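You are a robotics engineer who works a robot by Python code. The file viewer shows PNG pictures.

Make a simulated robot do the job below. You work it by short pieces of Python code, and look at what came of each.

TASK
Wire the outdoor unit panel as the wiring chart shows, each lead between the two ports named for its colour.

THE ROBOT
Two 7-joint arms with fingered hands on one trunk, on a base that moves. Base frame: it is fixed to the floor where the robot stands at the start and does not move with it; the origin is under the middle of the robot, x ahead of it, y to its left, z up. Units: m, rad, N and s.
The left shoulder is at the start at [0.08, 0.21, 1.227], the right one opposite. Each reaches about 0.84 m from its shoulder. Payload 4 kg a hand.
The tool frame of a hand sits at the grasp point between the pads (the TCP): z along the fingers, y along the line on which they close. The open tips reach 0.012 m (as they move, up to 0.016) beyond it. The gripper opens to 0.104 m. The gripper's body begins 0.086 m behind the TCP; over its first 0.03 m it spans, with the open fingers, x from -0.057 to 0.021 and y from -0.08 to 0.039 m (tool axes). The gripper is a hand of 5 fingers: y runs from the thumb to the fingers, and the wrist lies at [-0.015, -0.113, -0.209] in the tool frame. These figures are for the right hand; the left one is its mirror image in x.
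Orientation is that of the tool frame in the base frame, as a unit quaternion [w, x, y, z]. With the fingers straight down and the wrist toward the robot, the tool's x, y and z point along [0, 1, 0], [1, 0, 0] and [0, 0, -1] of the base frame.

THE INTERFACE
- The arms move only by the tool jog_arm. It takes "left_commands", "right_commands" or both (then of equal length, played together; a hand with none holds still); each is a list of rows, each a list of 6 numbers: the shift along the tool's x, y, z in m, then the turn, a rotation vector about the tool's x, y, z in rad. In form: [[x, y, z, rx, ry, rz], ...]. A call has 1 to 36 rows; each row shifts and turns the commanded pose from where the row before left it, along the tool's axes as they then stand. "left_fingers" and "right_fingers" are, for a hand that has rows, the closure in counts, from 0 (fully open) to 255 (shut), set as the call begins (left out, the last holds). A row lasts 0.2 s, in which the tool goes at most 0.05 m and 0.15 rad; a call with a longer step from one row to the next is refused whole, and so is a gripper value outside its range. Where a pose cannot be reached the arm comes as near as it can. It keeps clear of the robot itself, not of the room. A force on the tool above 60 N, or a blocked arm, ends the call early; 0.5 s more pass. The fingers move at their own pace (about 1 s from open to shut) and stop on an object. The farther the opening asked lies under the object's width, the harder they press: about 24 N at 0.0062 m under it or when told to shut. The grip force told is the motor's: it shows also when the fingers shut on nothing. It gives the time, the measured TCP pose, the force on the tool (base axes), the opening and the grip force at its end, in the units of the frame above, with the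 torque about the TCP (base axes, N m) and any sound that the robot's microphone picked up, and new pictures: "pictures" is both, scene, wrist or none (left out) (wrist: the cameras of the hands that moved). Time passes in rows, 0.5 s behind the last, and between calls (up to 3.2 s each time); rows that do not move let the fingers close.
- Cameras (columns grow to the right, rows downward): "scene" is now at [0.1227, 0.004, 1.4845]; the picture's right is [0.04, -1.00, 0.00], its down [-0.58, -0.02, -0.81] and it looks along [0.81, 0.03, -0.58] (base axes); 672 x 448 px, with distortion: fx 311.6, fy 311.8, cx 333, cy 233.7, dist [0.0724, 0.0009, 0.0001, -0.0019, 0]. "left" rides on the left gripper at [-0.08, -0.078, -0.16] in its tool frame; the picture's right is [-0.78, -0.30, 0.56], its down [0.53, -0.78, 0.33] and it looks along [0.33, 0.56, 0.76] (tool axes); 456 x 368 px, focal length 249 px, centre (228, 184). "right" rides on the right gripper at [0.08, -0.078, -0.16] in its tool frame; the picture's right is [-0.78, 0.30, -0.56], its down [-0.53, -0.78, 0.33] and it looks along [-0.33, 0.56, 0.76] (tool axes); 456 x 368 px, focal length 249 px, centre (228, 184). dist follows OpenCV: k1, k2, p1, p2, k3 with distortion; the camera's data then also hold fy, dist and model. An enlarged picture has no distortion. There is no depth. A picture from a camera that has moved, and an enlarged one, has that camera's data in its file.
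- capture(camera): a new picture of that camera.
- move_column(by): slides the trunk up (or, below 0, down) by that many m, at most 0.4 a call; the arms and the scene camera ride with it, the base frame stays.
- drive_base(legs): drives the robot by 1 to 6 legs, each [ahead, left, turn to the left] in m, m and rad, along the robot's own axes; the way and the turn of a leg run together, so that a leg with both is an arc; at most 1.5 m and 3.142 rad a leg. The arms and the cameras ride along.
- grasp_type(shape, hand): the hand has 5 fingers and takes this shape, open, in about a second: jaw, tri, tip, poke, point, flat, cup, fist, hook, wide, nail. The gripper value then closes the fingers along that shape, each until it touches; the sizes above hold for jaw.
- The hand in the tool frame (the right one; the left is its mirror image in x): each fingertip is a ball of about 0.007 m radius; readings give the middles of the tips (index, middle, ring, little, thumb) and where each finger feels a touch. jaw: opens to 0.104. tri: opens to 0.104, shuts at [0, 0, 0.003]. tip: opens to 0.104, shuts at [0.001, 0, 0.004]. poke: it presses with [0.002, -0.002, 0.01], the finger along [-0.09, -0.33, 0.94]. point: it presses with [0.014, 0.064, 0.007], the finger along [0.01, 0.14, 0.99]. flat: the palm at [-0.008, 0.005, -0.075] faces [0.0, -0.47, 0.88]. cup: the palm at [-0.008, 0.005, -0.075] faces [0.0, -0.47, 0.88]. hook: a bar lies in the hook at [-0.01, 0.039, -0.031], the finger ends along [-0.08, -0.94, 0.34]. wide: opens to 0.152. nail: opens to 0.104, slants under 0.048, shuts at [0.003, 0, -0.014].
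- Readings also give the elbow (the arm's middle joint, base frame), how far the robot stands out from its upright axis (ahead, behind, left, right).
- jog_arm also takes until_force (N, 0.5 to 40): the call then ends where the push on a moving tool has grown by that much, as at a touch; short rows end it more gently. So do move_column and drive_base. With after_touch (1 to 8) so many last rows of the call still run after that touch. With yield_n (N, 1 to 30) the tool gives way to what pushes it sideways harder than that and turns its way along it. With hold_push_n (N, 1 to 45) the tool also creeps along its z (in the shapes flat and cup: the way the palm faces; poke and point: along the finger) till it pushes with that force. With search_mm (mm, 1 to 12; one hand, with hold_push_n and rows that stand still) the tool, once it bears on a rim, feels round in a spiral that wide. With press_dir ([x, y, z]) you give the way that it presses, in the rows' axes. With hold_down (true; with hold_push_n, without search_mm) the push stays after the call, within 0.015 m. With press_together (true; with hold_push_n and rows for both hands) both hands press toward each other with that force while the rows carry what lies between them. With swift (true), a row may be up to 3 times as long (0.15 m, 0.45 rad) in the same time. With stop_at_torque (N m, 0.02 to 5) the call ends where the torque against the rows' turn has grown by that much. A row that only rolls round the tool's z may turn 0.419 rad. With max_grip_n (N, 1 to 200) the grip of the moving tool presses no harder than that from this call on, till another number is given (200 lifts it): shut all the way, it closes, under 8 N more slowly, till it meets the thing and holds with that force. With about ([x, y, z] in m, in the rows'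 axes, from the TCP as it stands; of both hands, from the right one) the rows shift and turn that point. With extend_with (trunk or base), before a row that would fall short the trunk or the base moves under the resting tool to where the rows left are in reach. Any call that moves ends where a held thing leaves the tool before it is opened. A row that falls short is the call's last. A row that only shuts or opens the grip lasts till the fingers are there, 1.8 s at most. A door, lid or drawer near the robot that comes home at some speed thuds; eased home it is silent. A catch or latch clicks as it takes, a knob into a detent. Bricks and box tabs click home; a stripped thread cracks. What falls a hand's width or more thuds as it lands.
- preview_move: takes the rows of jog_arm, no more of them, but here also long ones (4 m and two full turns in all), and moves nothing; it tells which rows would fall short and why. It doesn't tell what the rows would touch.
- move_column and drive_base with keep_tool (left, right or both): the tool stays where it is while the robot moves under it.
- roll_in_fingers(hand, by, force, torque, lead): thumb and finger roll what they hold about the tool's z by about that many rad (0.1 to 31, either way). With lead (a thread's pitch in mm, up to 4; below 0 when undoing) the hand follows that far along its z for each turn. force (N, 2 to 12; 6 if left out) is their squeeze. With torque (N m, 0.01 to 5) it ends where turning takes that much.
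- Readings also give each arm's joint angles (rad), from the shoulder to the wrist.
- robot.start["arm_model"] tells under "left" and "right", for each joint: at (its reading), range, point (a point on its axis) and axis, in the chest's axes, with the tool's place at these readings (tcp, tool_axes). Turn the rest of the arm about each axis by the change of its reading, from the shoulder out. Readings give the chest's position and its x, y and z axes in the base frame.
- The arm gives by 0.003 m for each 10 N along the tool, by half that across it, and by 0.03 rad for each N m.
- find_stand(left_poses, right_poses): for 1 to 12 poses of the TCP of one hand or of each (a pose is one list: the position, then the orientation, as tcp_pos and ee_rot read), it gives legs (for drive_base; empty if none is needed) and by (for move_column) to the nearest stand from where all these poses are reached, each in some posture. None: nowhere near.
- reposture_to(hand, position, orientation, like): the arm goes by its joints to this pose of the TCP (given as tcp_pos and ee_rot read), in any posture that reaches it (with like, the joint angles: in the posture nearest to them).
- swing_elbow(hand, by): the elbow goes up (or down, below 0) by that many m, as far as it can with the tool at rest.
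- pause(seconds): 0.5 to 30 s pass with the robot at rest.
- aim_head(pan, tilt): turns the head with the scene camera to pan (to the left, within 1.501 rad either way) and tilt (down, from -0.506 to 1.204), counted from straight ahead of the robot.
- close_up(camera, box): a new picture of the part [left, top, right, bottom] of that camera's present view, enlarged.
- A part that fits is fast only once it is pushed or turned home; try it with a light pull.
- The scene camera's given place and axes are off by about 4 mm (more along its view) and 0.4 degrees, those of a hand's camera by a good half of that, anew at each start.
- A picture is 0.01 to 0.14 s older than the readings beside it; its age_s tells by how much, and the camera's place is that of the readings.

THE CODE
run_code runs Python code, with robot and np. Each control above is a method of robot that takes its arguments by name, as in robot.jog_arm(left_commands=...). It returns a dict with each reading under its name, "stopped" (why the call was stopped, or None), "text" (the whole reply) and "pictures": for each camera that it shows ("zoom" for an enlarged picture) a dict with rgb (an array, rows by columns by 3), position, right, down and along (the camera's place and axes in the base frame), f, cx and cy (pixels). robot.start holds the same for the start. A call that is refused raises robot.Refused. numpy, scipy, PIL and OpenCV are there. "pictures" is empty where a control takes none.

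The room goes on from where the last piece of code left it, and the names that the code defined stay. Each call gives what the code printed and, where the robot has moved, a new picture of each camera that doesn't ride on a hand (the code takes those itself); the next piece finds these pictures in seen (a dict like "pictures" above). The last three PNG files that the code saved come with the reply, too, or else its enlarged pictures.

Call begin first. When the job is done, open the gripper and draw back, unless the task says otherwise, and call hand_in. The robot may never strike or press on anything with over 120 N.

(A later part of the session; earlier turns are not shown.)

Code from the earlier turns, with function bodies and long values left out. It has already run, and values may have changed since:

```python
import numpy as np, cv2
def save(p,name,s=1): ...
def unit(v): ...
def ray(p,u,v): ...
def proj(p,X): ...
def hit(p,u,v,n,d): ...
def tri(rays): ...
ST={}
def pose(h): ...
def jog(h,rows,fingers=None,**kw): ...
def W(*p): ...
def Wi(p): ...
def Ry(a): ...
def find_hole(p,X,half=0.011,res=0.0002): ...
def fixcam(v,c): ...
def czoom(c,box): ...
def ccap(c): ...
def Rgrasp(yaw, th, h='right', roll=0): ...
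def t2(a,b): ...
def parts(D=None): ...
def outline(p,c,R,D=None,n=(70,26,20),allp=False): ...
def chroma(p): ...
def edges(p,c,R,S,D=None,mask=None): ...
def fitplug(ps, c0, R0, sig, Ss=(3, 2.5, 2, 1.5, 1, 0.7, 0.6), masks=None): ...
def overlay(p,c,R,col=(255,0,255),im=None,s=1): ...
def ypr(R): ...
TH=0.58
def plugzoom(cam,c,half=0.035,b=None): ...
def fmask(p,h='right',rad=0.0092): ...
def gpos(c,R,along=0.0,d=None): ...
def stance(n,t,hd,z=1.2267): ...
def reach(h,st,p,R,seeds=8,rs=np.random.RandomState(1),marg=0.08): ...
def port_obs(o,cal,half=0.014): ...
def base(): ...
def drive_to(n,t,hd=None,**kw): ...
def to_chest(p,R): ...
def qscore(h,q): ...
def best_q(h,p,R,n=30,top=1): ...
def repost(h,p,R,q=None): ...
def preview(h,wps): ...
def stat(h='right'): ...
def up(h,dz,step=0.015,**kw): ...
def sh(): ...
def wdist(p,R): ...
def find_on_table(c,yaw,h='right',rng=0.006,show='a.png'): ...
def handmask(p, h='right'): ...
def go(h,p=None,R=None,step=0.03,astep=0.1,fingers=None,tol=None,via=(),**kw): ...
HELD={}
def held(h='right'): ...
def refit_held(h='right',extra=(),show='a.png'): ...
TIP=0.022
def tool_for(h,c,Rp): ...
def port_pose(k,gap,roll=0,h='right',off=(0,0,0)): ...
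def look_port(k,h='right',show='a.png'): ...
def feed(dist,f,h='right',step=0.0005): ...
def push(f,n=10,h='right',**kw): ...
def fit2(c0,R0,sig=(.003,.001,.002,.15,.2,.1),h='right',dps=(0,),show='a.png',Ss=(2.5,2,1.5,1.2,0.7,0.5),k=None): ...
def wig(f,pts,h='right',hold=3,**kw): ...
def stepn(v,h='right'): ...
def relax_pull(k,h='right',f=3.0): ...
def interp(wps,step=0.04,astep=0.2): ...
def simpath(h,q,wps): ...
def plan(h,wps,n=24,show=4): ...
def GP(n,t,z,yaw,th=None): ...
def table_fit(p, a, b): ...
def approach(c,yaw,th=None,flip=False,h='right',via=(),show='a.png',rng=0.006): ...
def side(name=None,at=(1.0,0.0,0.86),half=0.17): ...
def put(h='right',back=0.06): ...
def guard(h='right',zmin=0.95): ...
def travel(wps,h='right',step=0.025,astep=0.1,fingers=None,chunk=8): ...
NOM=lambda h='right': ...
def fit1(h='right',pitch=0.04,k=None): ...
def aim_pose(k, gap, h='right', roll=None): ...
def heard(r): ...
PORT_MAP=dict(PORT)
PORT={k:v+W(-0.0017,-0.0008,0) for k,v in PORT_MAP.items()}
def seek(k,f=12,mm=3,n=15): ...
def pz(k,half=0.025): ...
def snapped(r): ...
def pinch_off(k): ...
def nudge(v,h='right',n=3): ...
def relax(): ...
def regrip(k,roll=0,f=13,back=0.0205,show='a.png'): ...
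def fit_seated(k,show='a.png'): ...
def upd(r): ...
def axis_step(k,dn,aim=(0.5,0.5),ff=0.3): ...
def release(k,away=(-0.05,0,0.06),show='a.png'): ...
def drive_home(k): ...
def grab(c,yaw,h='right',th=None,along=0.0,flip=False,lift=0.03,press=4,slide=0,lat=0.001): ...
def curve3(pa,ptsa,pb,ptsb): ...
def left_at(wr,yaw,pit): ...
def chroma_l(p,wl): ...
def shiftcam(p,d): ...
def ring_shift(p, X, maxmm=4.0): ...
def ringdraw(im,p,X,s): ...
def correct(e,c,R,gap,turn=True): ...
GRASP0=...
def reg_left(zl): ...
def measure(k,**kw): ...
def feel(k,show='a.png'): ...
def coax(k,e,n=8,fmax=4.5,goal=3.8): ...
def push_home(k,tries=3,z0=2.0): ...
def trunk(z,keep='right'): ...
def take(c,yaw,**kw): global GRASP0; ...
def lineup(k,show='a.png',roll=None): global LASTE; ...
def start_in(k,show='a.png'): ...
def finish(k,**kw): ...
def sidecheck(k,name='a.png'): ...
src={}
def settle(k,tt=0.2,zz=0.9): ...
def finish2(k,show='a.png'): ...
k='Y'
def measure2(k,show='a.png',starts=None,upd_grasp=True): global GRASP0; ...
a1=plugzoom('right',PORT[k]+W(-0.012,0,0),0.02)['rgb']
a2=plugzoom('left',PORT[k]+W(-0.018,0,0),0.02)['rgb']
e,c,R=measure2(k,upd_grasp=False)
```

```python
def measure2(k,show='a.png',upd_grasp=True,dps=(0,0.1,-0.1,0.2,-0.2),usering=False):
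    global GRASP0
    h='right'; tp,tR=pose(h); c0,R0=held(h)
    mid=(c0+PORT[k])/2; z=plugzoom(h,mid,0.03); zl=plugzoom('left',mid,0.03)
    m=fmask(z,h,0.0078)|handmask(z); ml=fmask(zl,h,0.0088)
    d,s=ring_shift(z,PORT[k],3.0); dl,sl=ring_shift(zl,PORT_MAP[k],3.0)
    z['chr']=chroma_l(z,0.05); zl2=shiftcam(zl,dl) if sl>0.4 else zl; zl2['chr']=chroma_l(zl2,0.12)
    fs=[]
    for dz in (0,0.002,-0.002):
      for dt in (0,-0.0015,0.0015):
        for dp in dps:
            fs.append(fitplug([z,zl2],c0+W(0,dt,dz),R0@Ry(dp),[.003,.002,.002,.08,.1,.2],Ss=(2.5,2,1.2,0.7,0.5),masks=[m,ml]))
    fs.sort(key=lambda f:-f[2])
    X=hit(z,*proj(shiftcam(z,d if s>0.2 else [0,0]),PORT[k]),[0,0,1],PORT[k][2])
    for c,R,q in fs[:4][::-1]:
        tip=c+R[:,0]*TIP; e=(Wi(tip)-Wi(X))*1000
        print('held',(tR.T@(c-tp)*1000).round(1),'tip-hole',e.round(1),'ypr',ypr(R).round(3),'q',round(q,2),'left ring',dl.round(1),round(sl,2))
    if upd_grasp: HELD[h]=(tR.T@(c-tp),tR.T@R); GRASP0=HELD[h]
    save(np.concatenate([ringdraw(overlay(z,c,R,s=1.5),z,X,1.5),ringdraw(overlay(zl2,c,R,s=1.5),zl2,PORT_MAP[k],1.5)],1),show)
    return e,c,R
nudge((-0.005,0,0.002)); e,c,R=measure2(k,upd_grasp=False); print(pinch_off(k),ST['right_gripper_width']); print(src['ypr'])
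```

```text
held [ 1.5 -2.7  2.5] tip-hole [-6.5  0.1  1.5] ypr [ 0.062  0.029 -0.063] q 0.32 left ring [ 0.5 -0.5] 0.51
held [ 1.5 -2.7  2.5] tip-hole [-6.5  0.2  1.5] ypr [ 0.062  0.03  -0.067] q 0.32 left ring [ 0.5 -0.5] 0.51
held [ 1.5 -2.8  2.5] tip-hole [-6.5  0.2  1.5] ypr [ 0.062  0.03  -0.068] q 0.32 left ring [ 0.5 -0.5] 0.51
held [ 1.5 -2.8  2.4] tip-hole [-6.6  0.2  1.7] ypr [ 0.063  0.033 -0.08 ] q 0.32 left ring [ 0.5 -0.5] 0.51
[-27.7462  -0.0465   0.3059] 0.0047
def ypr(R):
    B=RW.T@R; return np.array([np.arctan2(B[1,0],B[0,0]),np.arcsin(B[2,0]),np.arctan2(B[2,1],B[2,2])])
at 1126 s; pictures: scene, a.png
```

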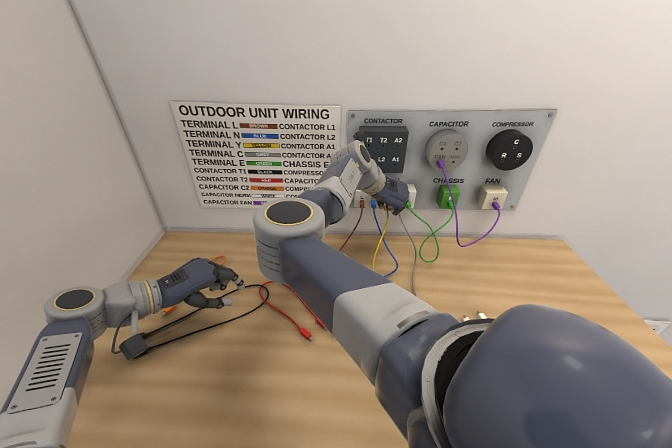

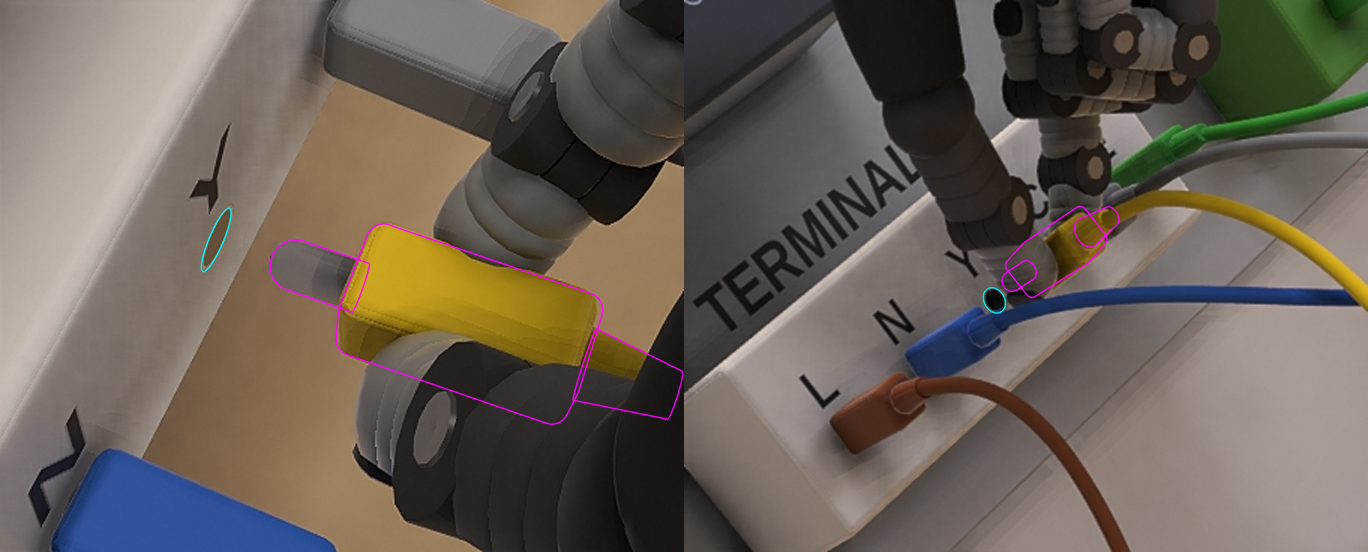

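```python
p,R=pose('right'); go('right',p+W(-0.03,0,0.025),step=0.01)
travel([GP(1.07,0.0,1.0,0.6)],step=0.012,astep=0.07)
def sidefit(show='a.png',dps=(0,0.12,-0.12,0.25,-0.25,0.4,-0.4)):
    h='right'; tp,tR=pose(h); c0,R0=held(h)
    z=plugzoom(h,c0,0.03); zl=plugzoom('left',c0,0.03)
    m=fmask(z,h,0.0078)|handmask(z); ml=fmask(zl,h,0.0088)
    z['chr']=chroma_l(z,0.05); zl['chr']=chroma_l(zl,0.12); fs=[]
    for dz in (0,0.002,-0.002):
        for dp in dps:
            fs.append(fitplug([z,zl],c0+W(0,0,dz),R0@Ry(dp),[.003,.002,.003,.08,.15,.2],Ss=(2.5,2,1.2,0.7,0.5),masks=[m,ml]))
    fs.sort(key=lambda f:-f[2])
    for c,R,q in fs[:4][::-1]: print('held',(tR.T@(c-tp)*1000).round(1),'ypr',ypr(R).round(3),'q',round(q,2))
    save(np.concatenate([overlay(z,c,R,s=1.5),overlay(zl,c,R,s=1.5)],1),show)
    return (tR.T@(c-tp),tR.T@R),z,zl
Hn,z,zl=sidefit(); save(zl,'b.png',1.5)
```

```text
travel: err 0.0015 0.003 lowest elbow 1.1002
held [ 1.6 -3.9  3.6] ypr [ 0.637  0.075 -0.001] q 0.27
held [ 1.6 -3.9  3.6] ypr [ 0.636  0.075 -0.009] q 0.27
held [1.9 0.1 2.5] ypr [ 0.619  0.137 -0.074] q 0.32
held [1.9 0.5 3.3] ypr [ 0.602  0.096 -0.066] q 0.33
at 1131 s; pictures: scene, a.png, b.png
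```

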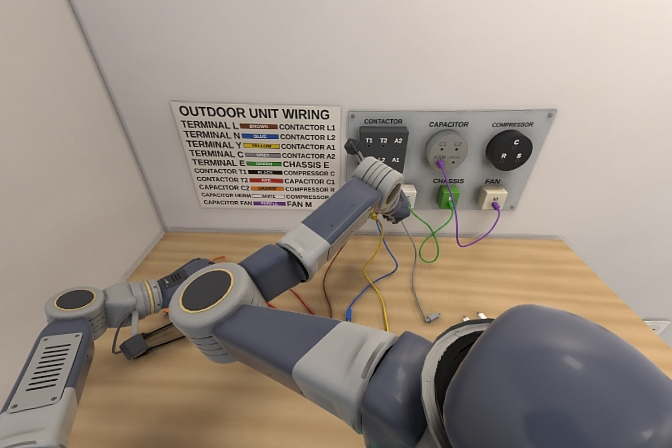

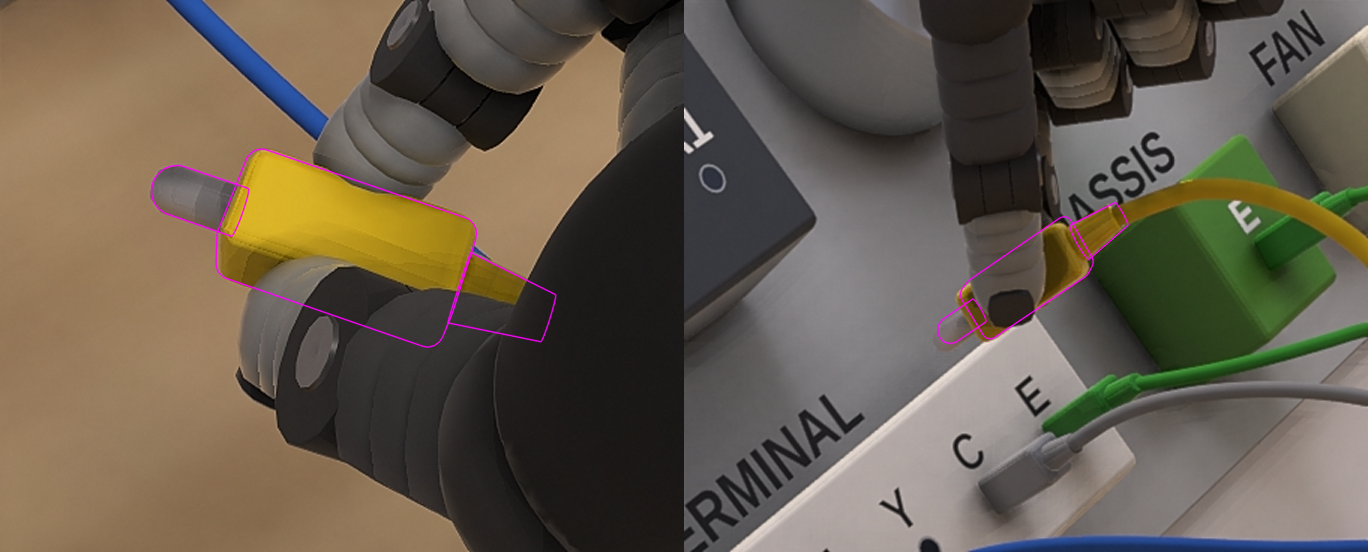

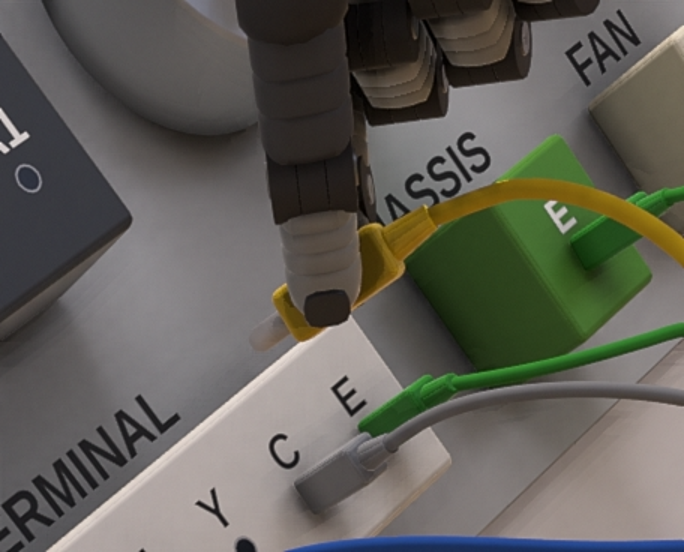

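```python
tp,tR=pose('right'); c0,R0=tp+tR@Hn[0],tR@Hn[1]
print('model tip px', proj(z,c0+R0[:,0]*TIP)*1.5, proj(zl,c0+R0[:,0]*TIP)*1.5, 'boot',proj(zl,c0-R0[:,0]*0.025)*1.5, proj(z,c0-R0[:,0]*0.025)*1.5)
T,err=tri([ray(z,151/1.5,183/1.5),ray(zl,252/1.5,344/1.5)]); print('tip',(Wi(T)-Wi(c0+R0[:,0]*TIP))*1000,err)
nrm=R0[:,1]; B=hit(zl,432/1.5,217/1.5,nrm,nrm@T); d=unit(T-B); print('len',np.linalg.norm(T-B),'pitch',np.arcsin(d[2]))
zz=plugzoom('left',c0,0.02); save(zz,'a.png',2)
print(Wi(zl['position']),Wi(c0), 'px/mm',zl['f']/np.linalg.norm(c0-zl['position'])/1000*1.5)
```

```text
model tip px [153.1259 182.4903] [255.9017 337.2185] boot [445.7856 208.3647] [565.9125 324.2287]
tip [ 0.8477  0.4641 -0.7127] [0.000575307560216932, 0.0005753075602168849]
len 0.04468454643361092 pitch 0.07633536478804705
[0.7184 0.3649 0.995 ] [1.0741 0.0025 0.9985] px/mm 4.403226074899202
at 1131 s; pictures: a.png
```

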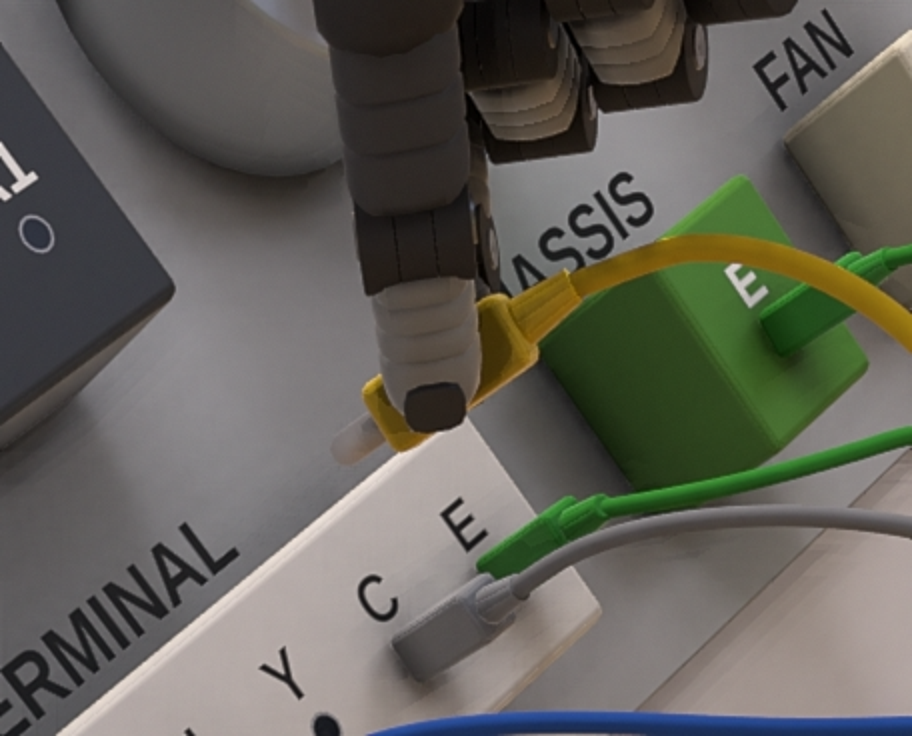

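```python
Rn=R0@Ry(0.096-0.076); cn=T-Rn[:,0]*TIP; print(ypr(Rn)); GRASP0=HELD['right']=(tR.T@(cn-tp),tR.T@Rn); print(GRASP0[0]*1000, ST['right_fingertips'][0],ST['right_fingertips'][4])
ok=travel([GP(1.10,-0.044,1.0,0),aim_pose(k,0.04)],step=0.012,astep=0.07)
e=lineup(k,show='b.png'); sidecheck(k); print(pinch_off(k))
```

```text
[ 0.6007  0.0757 -0.0655]
[2.4825 0.5329 4.042 ] [0.0024, 0.0074, 0.0044] [0.0026, -0.0132, 0.0027]
travel: err 0.002 0.01 lowest elbow 1.0778
held [ 4.1 -1.7  4.8] tip-hole [-12.6   1.7   0.3] yaw,pitch [-0.019 -0.004] q 0.46 ring [ 1.1 -0.3  0. ] 0.55 left [ 1.3 -1.1] 1 g 10.8
held [ 1.8 -2.9  3.7] tip-hole [-3.1  1.1 -0. ] yaw,pitch [-0.025 -0.004] q 0.47 ring [-0.2  1.2  0. ] 0.45 left [0. 0.] 0 g 11.0
[-24.1857   2.7676   0.9786]
at 1138 s; pictures: scene, b.png, a.png
```

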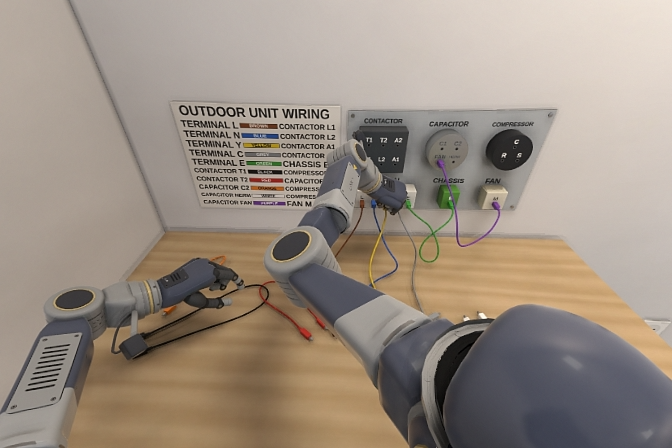

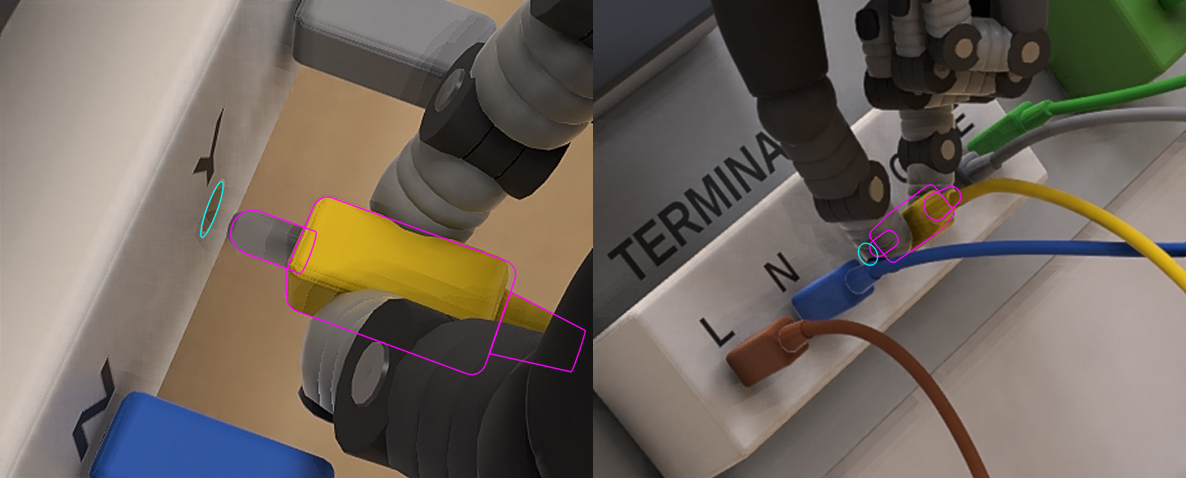

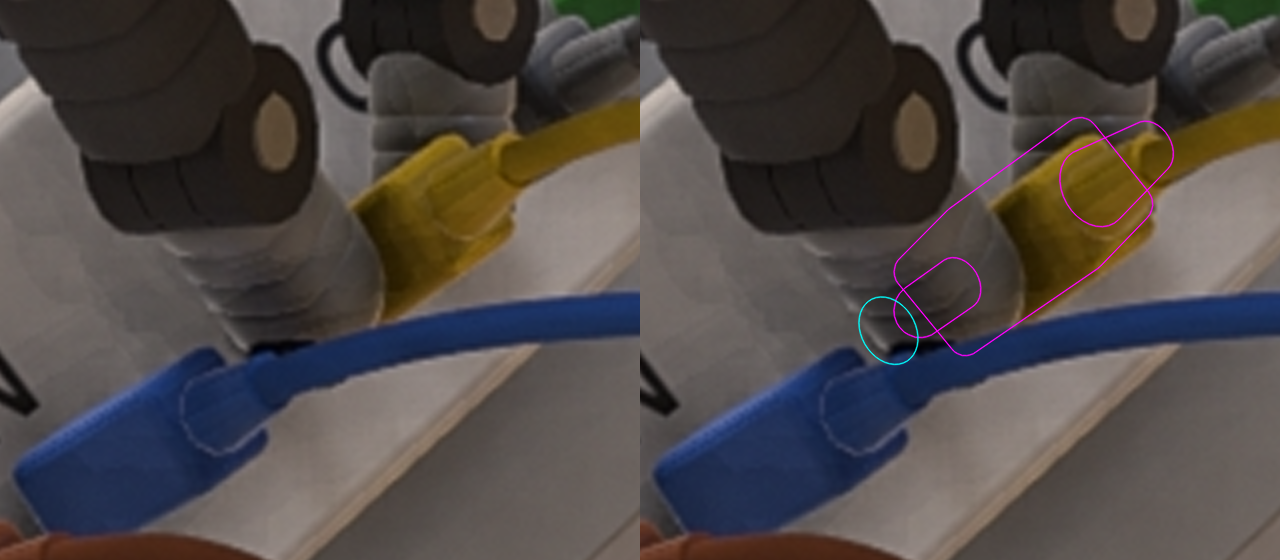

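```python
nudge((0,-0.0008,0.0018)); print(pinch_off(k))
e=start_in(k,show='b.png')
if e[0]>1.6: finish2(k)
```

```text
[-23.3524   1.1942   2.1786]
first touch: tip by arm [ 1.8 -0.7  1.1] F [ 0.3  0.5 -0.8] pinch [-19.7   1.8   1.1]
held [ 1.1 -4.1  3.3] tip-hole [1.  0.2 1.1] yaw,pitch [-0.06  -0.002] q 0.44 ring [-0.4  0.8  0. ] 0.37 left [0. 0.] 0 g 14.5
  tip [1.5 0.  0.9] F [-1.2  0.8 -0.1] g 10.6
  tip [2.4 0.1 1.3] F [-2.1  0.   0. ] g 20.1
  tip [2.6 1.1 2.5] F [-3.7 -0.   0.2] g 24.1
  tip [2.7 1.1 2.6] F [-3.6 -0.1  0.1] g 23.5
  tip [2.7 1.1 2.6] F [-3.5 -0.6  0.1] g 24.0
  tip [2.7 1.1 2.6] F [-3.4 -0.6  0. ] g 23.6
  tip [3.8 0.7 1.3] F [-3.9  0.  -0. ] g 24.0
held [ 1.1 -2.3  3.3] tip-hole [2.3 0.6 1.2] yaw,pitch [-0.007 -0.007] q 0.45 ring [0.8 0.7 0. ] 0.35 left [0. 0.] 0 g 24.0
moved [ 3.6409 -0.6584  1.1   ] F [-10.7406  -1.5129   0.7   ] [-10.6753  -1.545    0.84  ] w 0.0043 24.1
  pinch [-15.3   0.6   2.1]
>> 1153.2 heard: snap
moved [ 2.8527  0.602  -0.6   ] F [-9.2101 -2.6026  0.6   ] [-9.0749 -2.81    1.12  ] w 0.0043 23.3
['heard: snap']
  pinch [-12.4   1.2   1.5]
moved [ 1.5378  0.6365 -1.2   ] F [-13.2803  -2.0698   0.5   ] [-12.4218  -1.9304   0.56  ] w 0.0043 23.9
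  settle pinch [-10.9   1.9   0.3]
Y snap True
at 1161 s; pictures: scene, b.png, a.png
```

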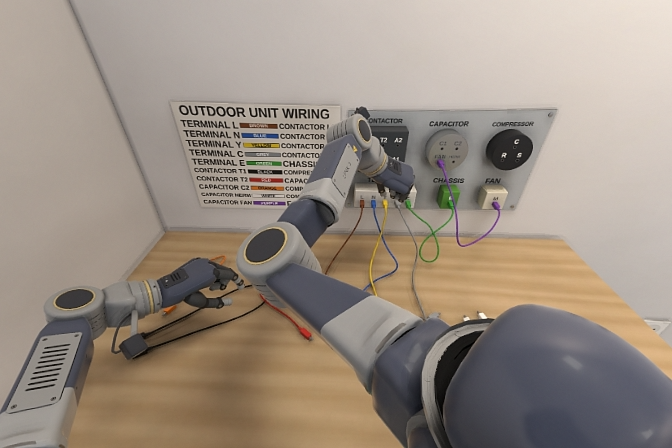

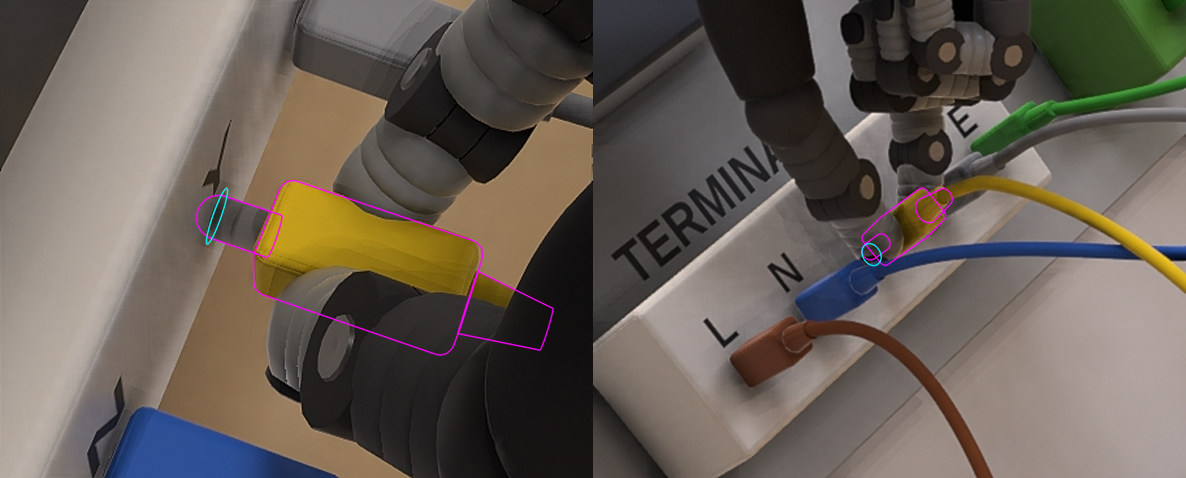

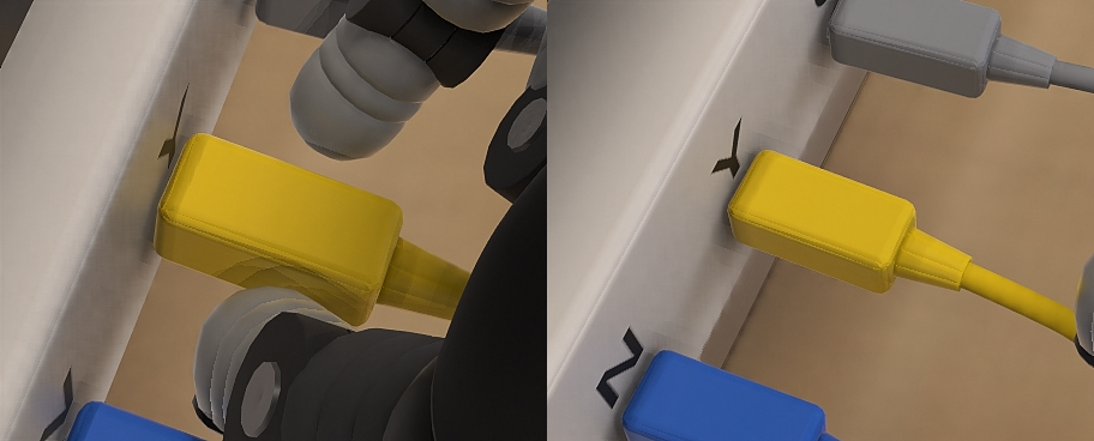

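```python
def graze(t,z,keys,name,ncam=1.196,th=0.3,half=0.012):
    R=Rgrasp(0,th); off=Wi(R@np.array([0.08,-0.078,-0.16]))
    p=W(ncam-off[0],t,z); print('tcp',Wi(p),'cam',Wi(p)+off, 'wdist',wdist(p,R))
    go('right',p,R,step=0.015)
    save(np.concatenate([plugzoom('right',PORT[kk]+W(-0.004,0,0),half)['rgb'][40:330,80:380] for kk in keys],1),name)
graze(-0.06,1.045,['L','N','Y','C','E'],'a.png')
```

```text
tcp [ 1.1669 -0.06    1.045 ] cam [1.196  0.018  1.2215] wdist 0.5776554907671124
at 1162 s; pictures: scene, a.png
```

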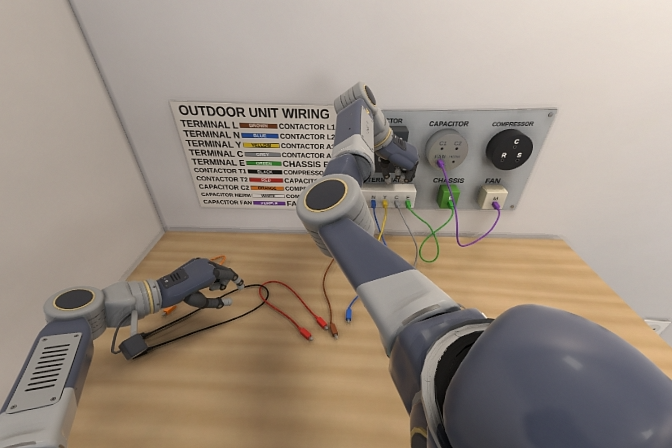

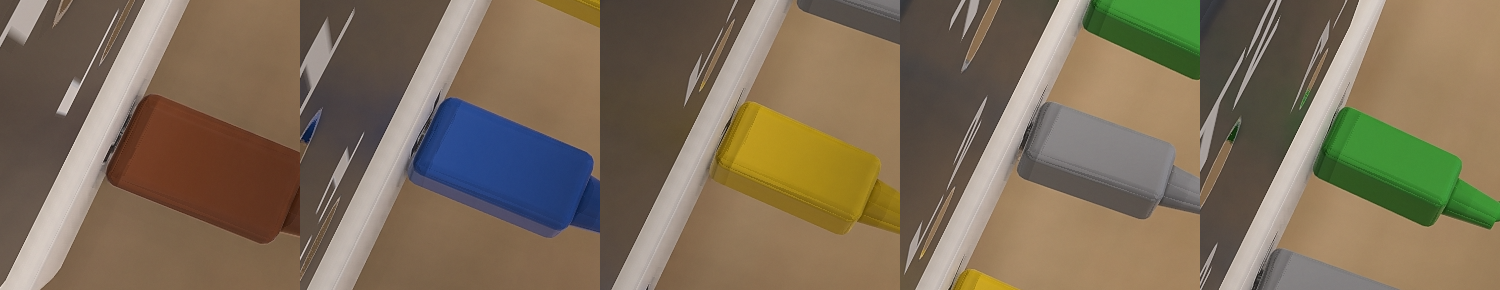

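```python
def repush(k,f=14):
    Rg=Rgrasp(0,TH+0.03,'right',0); g=PORT[k]+W(-0.0205,0,0)-Rg@[0.0005,-0.001,0.003]
    go('right',g+W(-0.008,0,0.02),Rg,step=0.012,via=[(g+W(-0.03,0,0.05),Rg)],fingers=208)
    go('right',g,Rg,step=0.004,tol=0.001); a=pz(k)['rgb']
    jog('right',[[0.]*6]*3,fingers=255,max_grip_n=200); print(k,'pinch off',pinch_off(k).round(1))
    wig(f,[(0.3*i,-0.2*i) for i in range(1,7)],hold=3); print(pinch_off(k).round(1))
    o=pinch_off(k); d=np.clip([0.3-o[1],0.8-o[2]],-2,2)
    wig(f,[tuple(d*0.5),tuple(d)]+[tuple(d+0.9*np.array([np.cos(a_),np.sin(a_)])) for a_ in np.arange(0,6.3,0.79)]+[tuple(d)],hold=2); print(pinch_off(k).round(1))
    release(k,show=None); return a
a=repush('N'); save(a,'b.png')
graze(-0.06,1.045,['L','N','Y','C','E'],'a.png')
```

```text
N pinch off [-19.6   1.5  -0.5]
moved [4.1319 0.3707 0.    ] F [-13.9262  -0.0222  -0.2   ] [-13.6276  -0.7876   0.63  ] w 0.0067 23.9
[-17.    1.1  -1.4]
moved [-0.1968  0.0356  0.3   ] F [-13.2824   0.1662  -0.5   ] [-14.6153   0.3259  -0.09  ] w 0.0068 24.2
[-16.2   1.3  -0.3]
tcp [ 1.1669 -0.06    1.045 ] cam [1.196  0.018  1.2215] wdist 0.5786324633291977
at 1182 s; pictures: scene, b.png, a.png
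```

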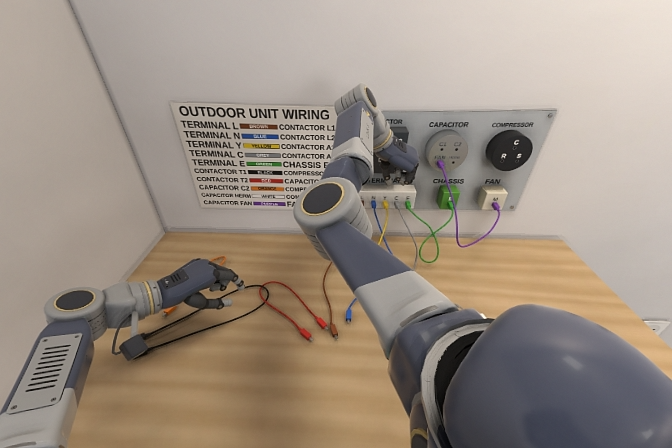

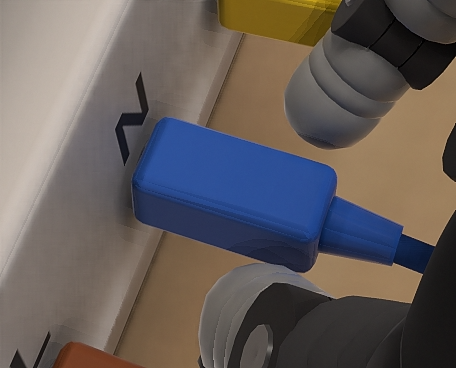

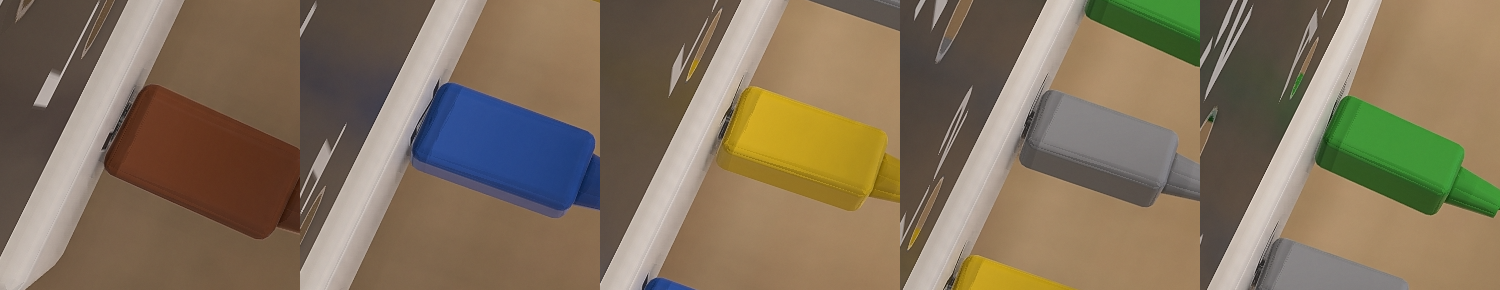

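```python
wps=[GP(1.05,-0.05,1.08,0,0.4),GP(0.90,-0.03,1.0,0.5,0.2),GP(0.86,-0.06,0.98,0.7,0.1)]
travel(wps); stat()
b=ccap('right'); save(b,'a.png',2); bl=ccap('left'); save(bl,'b.png',1.5)
```

```text
travel: err 0.0019 0.009 lowest elbow 1.1205
tcp [ 0.8588 -0.0606  0.9813] q [-0.46  1.49  1.33  2.19 -1.5  -1.18 -0.07] elbow [0.605 0.253 1.12 ] w 0.0179 F 0.2 t 1186.8
at 1187 s; pictures: scene, a.png, b.png
```

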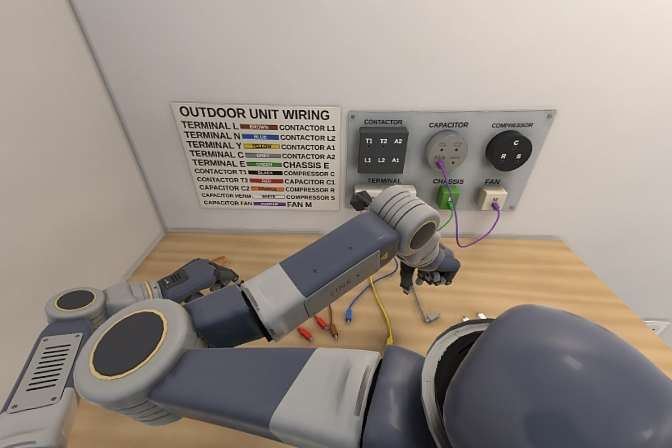

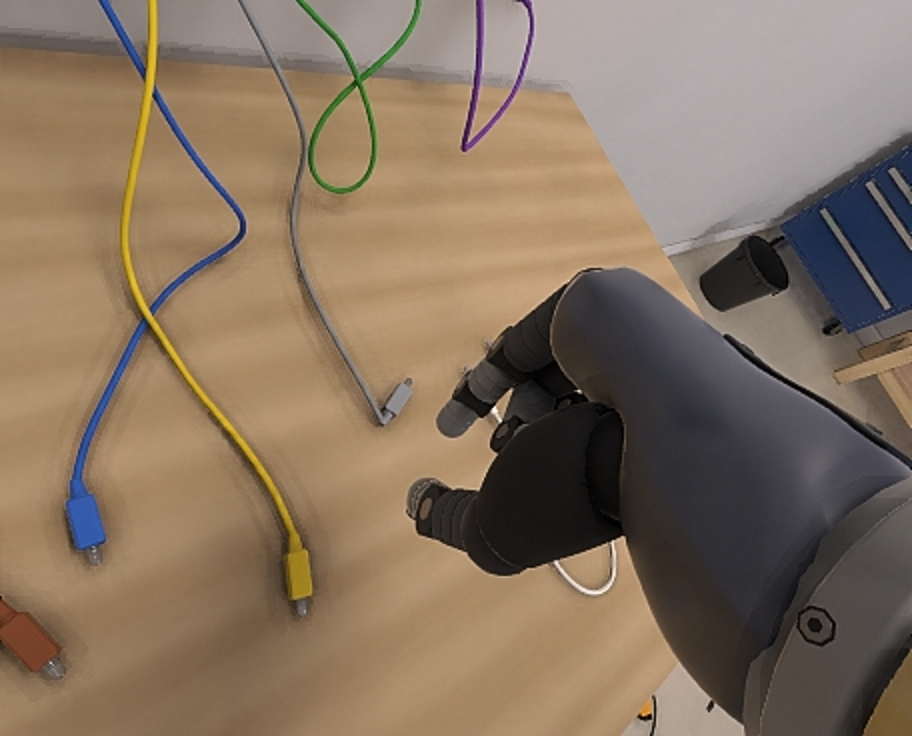

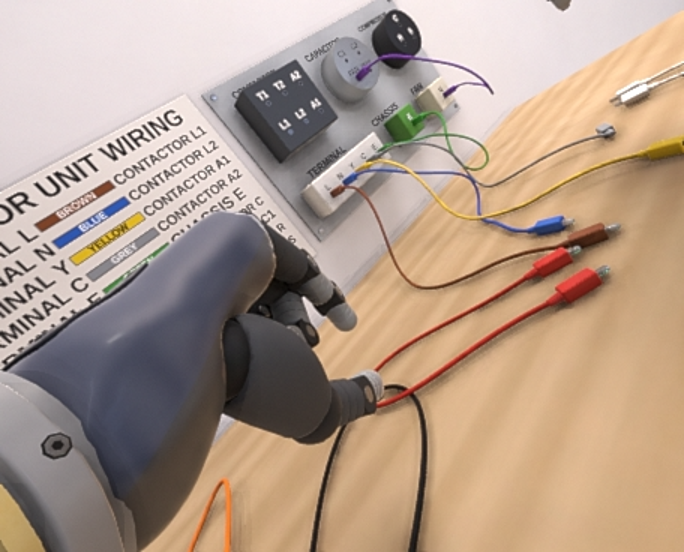

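```python
def wrap(a,lo): return (a-lo)%(2*np.pi)+lo
def turn_free(c,yaw,n,t,pin,mid=None,qmin=0.55):
    yaw=wrap(yaw,-np.pi-0.9)
    hy=yaw+np.pi
    wps=[GP(*Wi(c+[0,0,0.1]),hy,0)]
    tx=preview('right',wps+[GP(*Wi(c+[0,0,0.01]),hy,0),GP(n,t,0.86,pin+np.pi,0)])
    if not tx.startswith('every'): print(tx); return None
    travel(wps)
    c,yaw,q=approach(c,yaw,0,True,show='c.png')
    if q<qmin: print('poor fit'); return None
    if not grab(c,yaw,th=0,flip=True,press=0,lift=0.02): return None
    cw=Wi(c); m=mid or ((cw[0]+n)/2,(cw[1]+t)/2)
    if not travel([GP(m[0],m[1],0.86,pin+np.pi,0),GP(n,t,0.855,pin+np.pi,0)],step=0.012,astep=0.09): return None
    return put(back=0.07)
def over(c,yaw,via=()):
    wps=list(via)+[GP(*Wi(c+[0,0,0.1]),yaw)]
    tx=preview('right',wps+[GP(*Wi(c+[0,0,0.01]),yaw)])
    if not tx.startswith('every'): print(tx); return None
    if travel(wps): return approach(c,yaw)
cy,yy=table_fit(b,(299/2,573/2),(303/2,615/2)); cb,yb=table_fit(b,(86/2,520/2),(96/2,564/2)); cbr,ybr=table_fit(b,(28/2,641/2),(61/2,677/2)); cg,yg=table_fit(b,(399/2,398/2),(411/2,378/2))
r=turn_free(cy,yy,0.868,-0.085,-1.2,mid=(0.875,-0.04))
b=ccap('right'); save(b,'a.png',2)
```

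```text
[ 0.8389 -0.029   0.8272] 2.87
[0.9128 0.0547 0.8272] 3.05
[0.8702 0.0882 0.8272] -2.84
[ 0.9152 -0.1386  0.8272] -1.0
travel: err 0.0022 0.002 lowest elbow 1.0695
fit [ 0.8371 -0.0283  0.8272] yaw 2.864 q 0.93
fit [ 0.8357 -0.028   0.8272] yaw 2.865 q 0.86
touch at [ 0.8367 -0.0307  0.8335] aim [ 0.8354 -0.029   0.833 ]
z 0.8335 w 0.0041 in hand [-0.0016 -0.0009  0.0063] Fz -0.8
elbow [0.631 0.145 0.936] -> [0.656 0.179 0.985]
travel: err 0.0018 0.01 lowest elbow 0.936
put at [ 0.8686 -0.0874  0.8272] yaw -1.2 z 0.833
at 1215 s; pictures: scene, c.png, a.png
```

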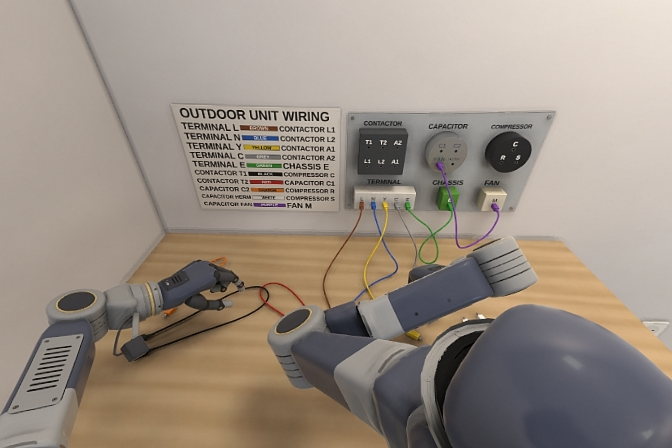

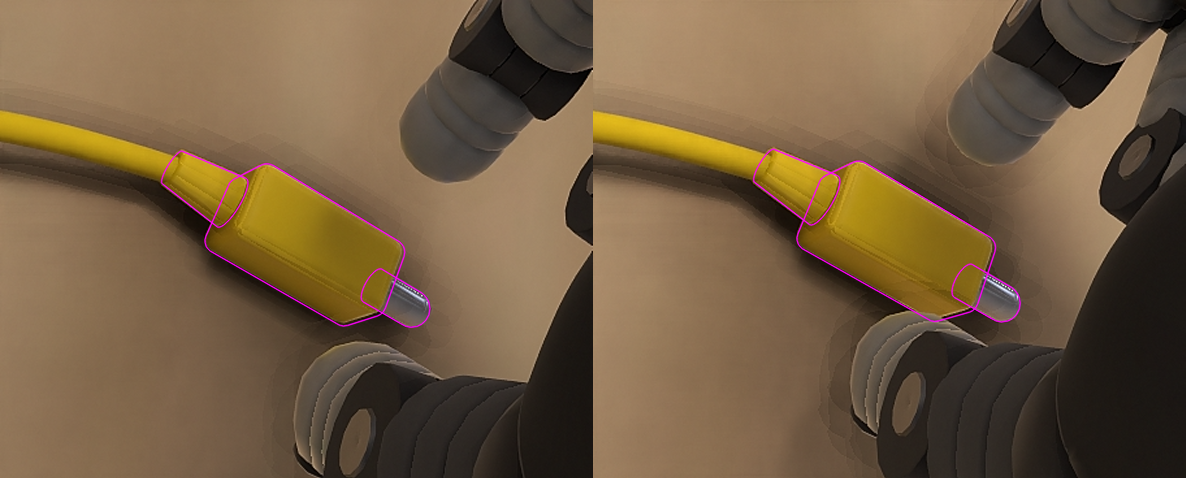

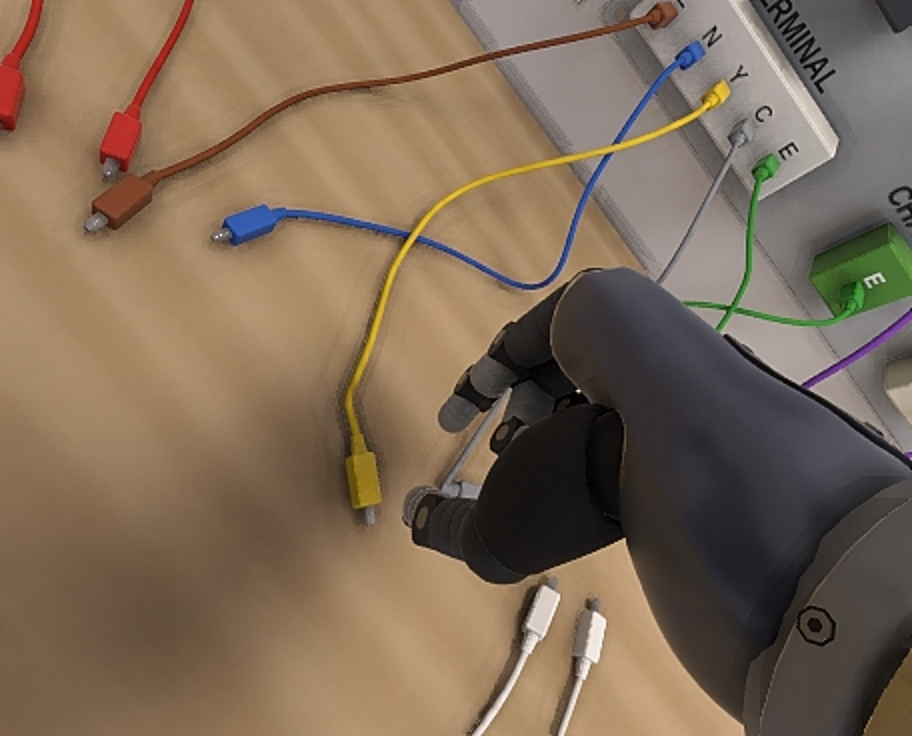

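```python
def pivot_free(c,yaw,pin,shift=(0,0),qmin=0.5,over_=0.0):
    yaw=wrap(yaw,-np.pi-0.9); hy=yaw+np.pi
    wps=[GP(*Wi(c+[0,0,0.08]),hy,0)]
    tx=preview('right',wps+[GP(*Wi(c+[0,0,0.01]),hy,0),GP(*Wi(c+[0,0,0.01]),pin+np.pi,0)])
    if not tx.startswith('every'): print(tx); return None
    travel(wps)
    c,yaw,q=approach(c,yaw,0,True,show='c.png'); yaw=wrap(yaw,-np.pi-0.9)
    if q<qmin: print('poor fit'); return None
    if not grab(c,yaw,th=0,flip=True,press=0,lift=0.006): return None
    cw=Wi(c)[:2]; D=lambda y:np.array([np.cos(y),np.sin(y)]); B=cw-0.024*D(yaw); wps=[]
    for s in (0.25,0.5,0.75,1):
        y=yaw+s*(pin-yaw); x=B+s*np.array(shift)+0.024*D(y); wps.append(GP(x[0],x[1],0.841,y+np.pi,0))
    if not travel(wps,step=0.012,astep=0.09,chunk=30): return None
    return put(back=0.07)
cy,yy=table_fit(b,(364/2,478/2),(370/2,524/2))
r=pivot_free(cy,yy,-0.9)
b=ccap('right'); save(b,'a.png',2)
```

```text
[ 0.8715 -0.0823  0.8272] -2.15
travel: err 0.0026 0.007 lowest elbow 1.0086
fit [ 0.8693 -0.0834  0.8271] yaw -2.162 q 0.92
fit [ 0.87   -0.0847  0.8272] yaw -2.165 q 0.9
touch at [ 0.8695 -0.0848  0.8337] aim [ 0.8708 -0.0853  0.833 ]
z 0.8337 w 0.0066 in hand [ 0.0002 -0.0012  0.0065] Fz 0.7
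elbow [0.693 0.077 0.93 ] -> [0.729 0.114 1.   ]
travel: err 0.0008 0.005 lowest elbow 0.9295
put at [ 0.8967 -0.0845  0.8272] yaw -0.9 z 0.8312
at 1239 s; pictures: scene, c.png, a.png
```

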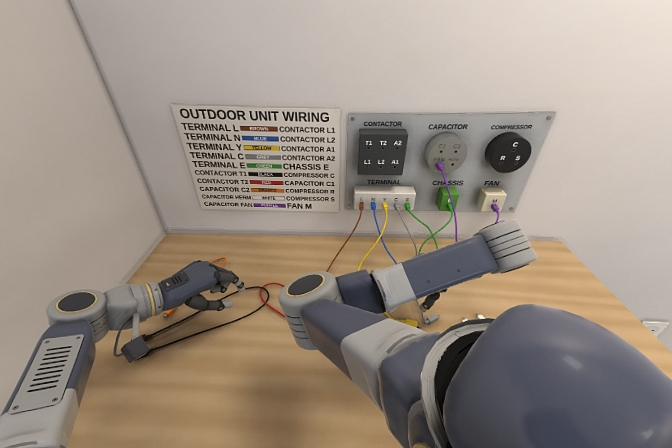

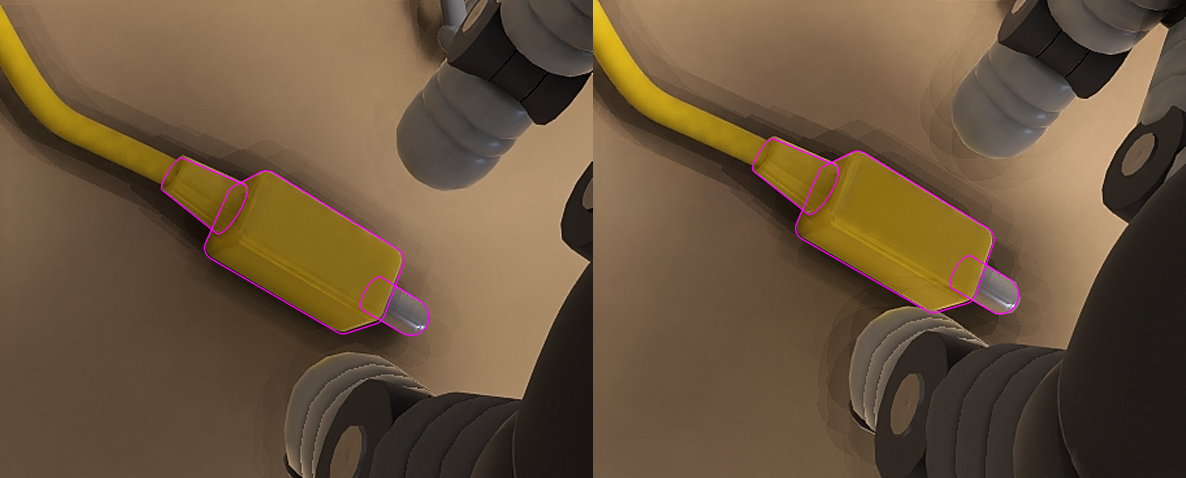

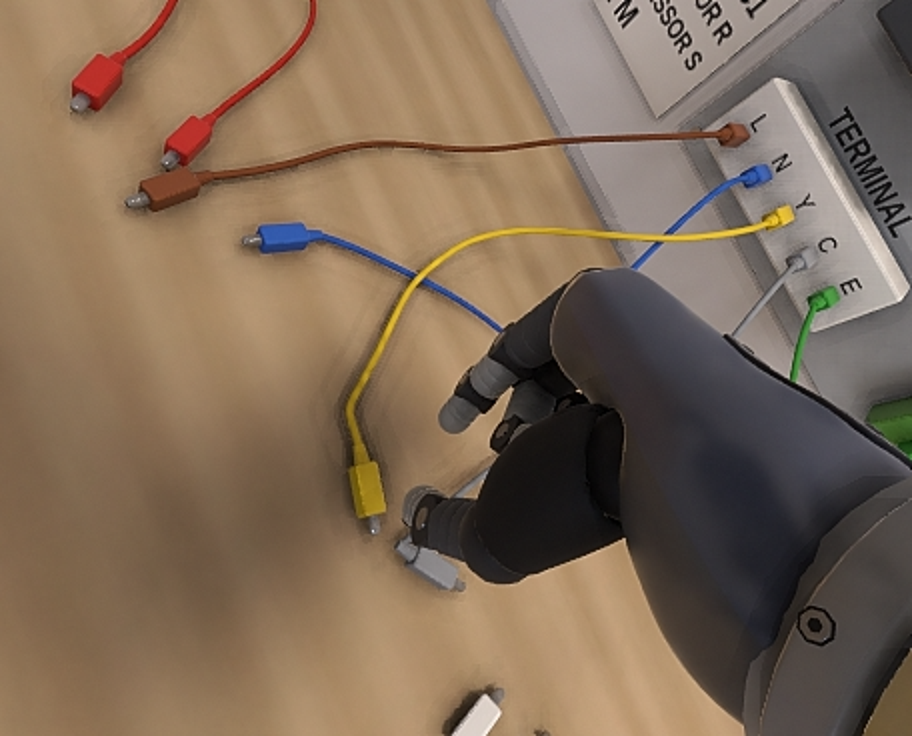

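```python
cy,yy=table_fit(b,(367/2,489/2),(376/2,534/2))
r=upd(robot.swing_elbow(hand='right',by=0.15)); stat()
print([j['range'] for j in robot.start['arm_model']['right']['joints']] if 'joints' in robot.start['arm_model']['right'] else robot.start['arm_model']['right'])
for y_ in (yy,-1.5):
    wps=[GP(0.90,-0.1,0.97,1.2,0.3),GP(0.92,-0.1,0.97,0.0),GP(*Wi(cy+[0,0,0.1]),y_),GP(*Wi(cy+[0,0,0.006]),y_)]
    print(preview('right',wps)[:400], wdist(*wps[-1]))
```

```text
[ 0.8987 -0.0858  0.8272] -1.78
tcp [ 0.8973 -0.0841  0.9028] q [ 0.28  1.64  1.78  1.88 -1.01 -1.67 -2.08] elbow [0.779 0.125 1.18 ] w 0.025 F 0.2 t 1240.5
{'at': [-0.2974, 0.91874, 0.0281, 1.5893, -0.19513, -1.87169, 0.15341], 'range': [[-1.8675, 1.8675], [-1.15192, 2.16421], [-2.56563, 2.56563], [0.03491, 2.56563], [-2.86234, 2.86234], [-2.00713, 2.00713], [-3.00197, 3.00197]], 'point': [[0.0766, -0.2107, 0.0702], [0.0768, -0.2107, 0.0002], [0.1454, -0.1897, -0.0542], [0.2935, -0.1437, -0.1972], [0.333, -0.1344, -0.1079], [0.4497, -0.1046, 0.0568], [0.4921, -0.1046, 0.001]], 'axis': [[0.0026, 0.0005, -1.0], [0.293, -0.9561, 0.0002], [0.7615, 0.2332, -0.6048], [0.2766, -0.9607, -0.0222], [0.5721, 0.1461, 0.8071], [0.1216, -0.9882, 0.0926], [0.6052, -0.0002, -0.7961]], 'slides': [False, False, False, False, False, False, False], 'tcp': [0.5641, -0.0897, -0.152], 'tool_axes': [[0.0, 1.0, -0.0002], [1.0, 0.0, 0.0042], [0.0042, -0.0002, -1.0]]}
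right hand would fall short: row 13 (row 13: joint 6, 7 at its end (1 is at the shoulder); short by 0.084 m and 0.035 rad; another posture of the arm reaches the last pose; with extend_with the robot looks for a place from which the rows are in reach)
right fingertips at the last pose, as now bent (base frame): [[0.88, 0.075, 0.83], [0.903, 0.109, 0.868], [0.907, 0.127, 0.865], [0.909, 0.14, 0.865 0.5339155805656128
every row is in reach
right fingertips at the last pose, as now bent (base frame): [[0.881, 0.07, 0.83], [0.894, 0.109, 0.868], [0.893, 0.128, 0.865], [0.891, 0.141, 0.865], [0.919, 0.08, 0.831]] 0.5074245131201855
at 1240 s; pictures: scene
```

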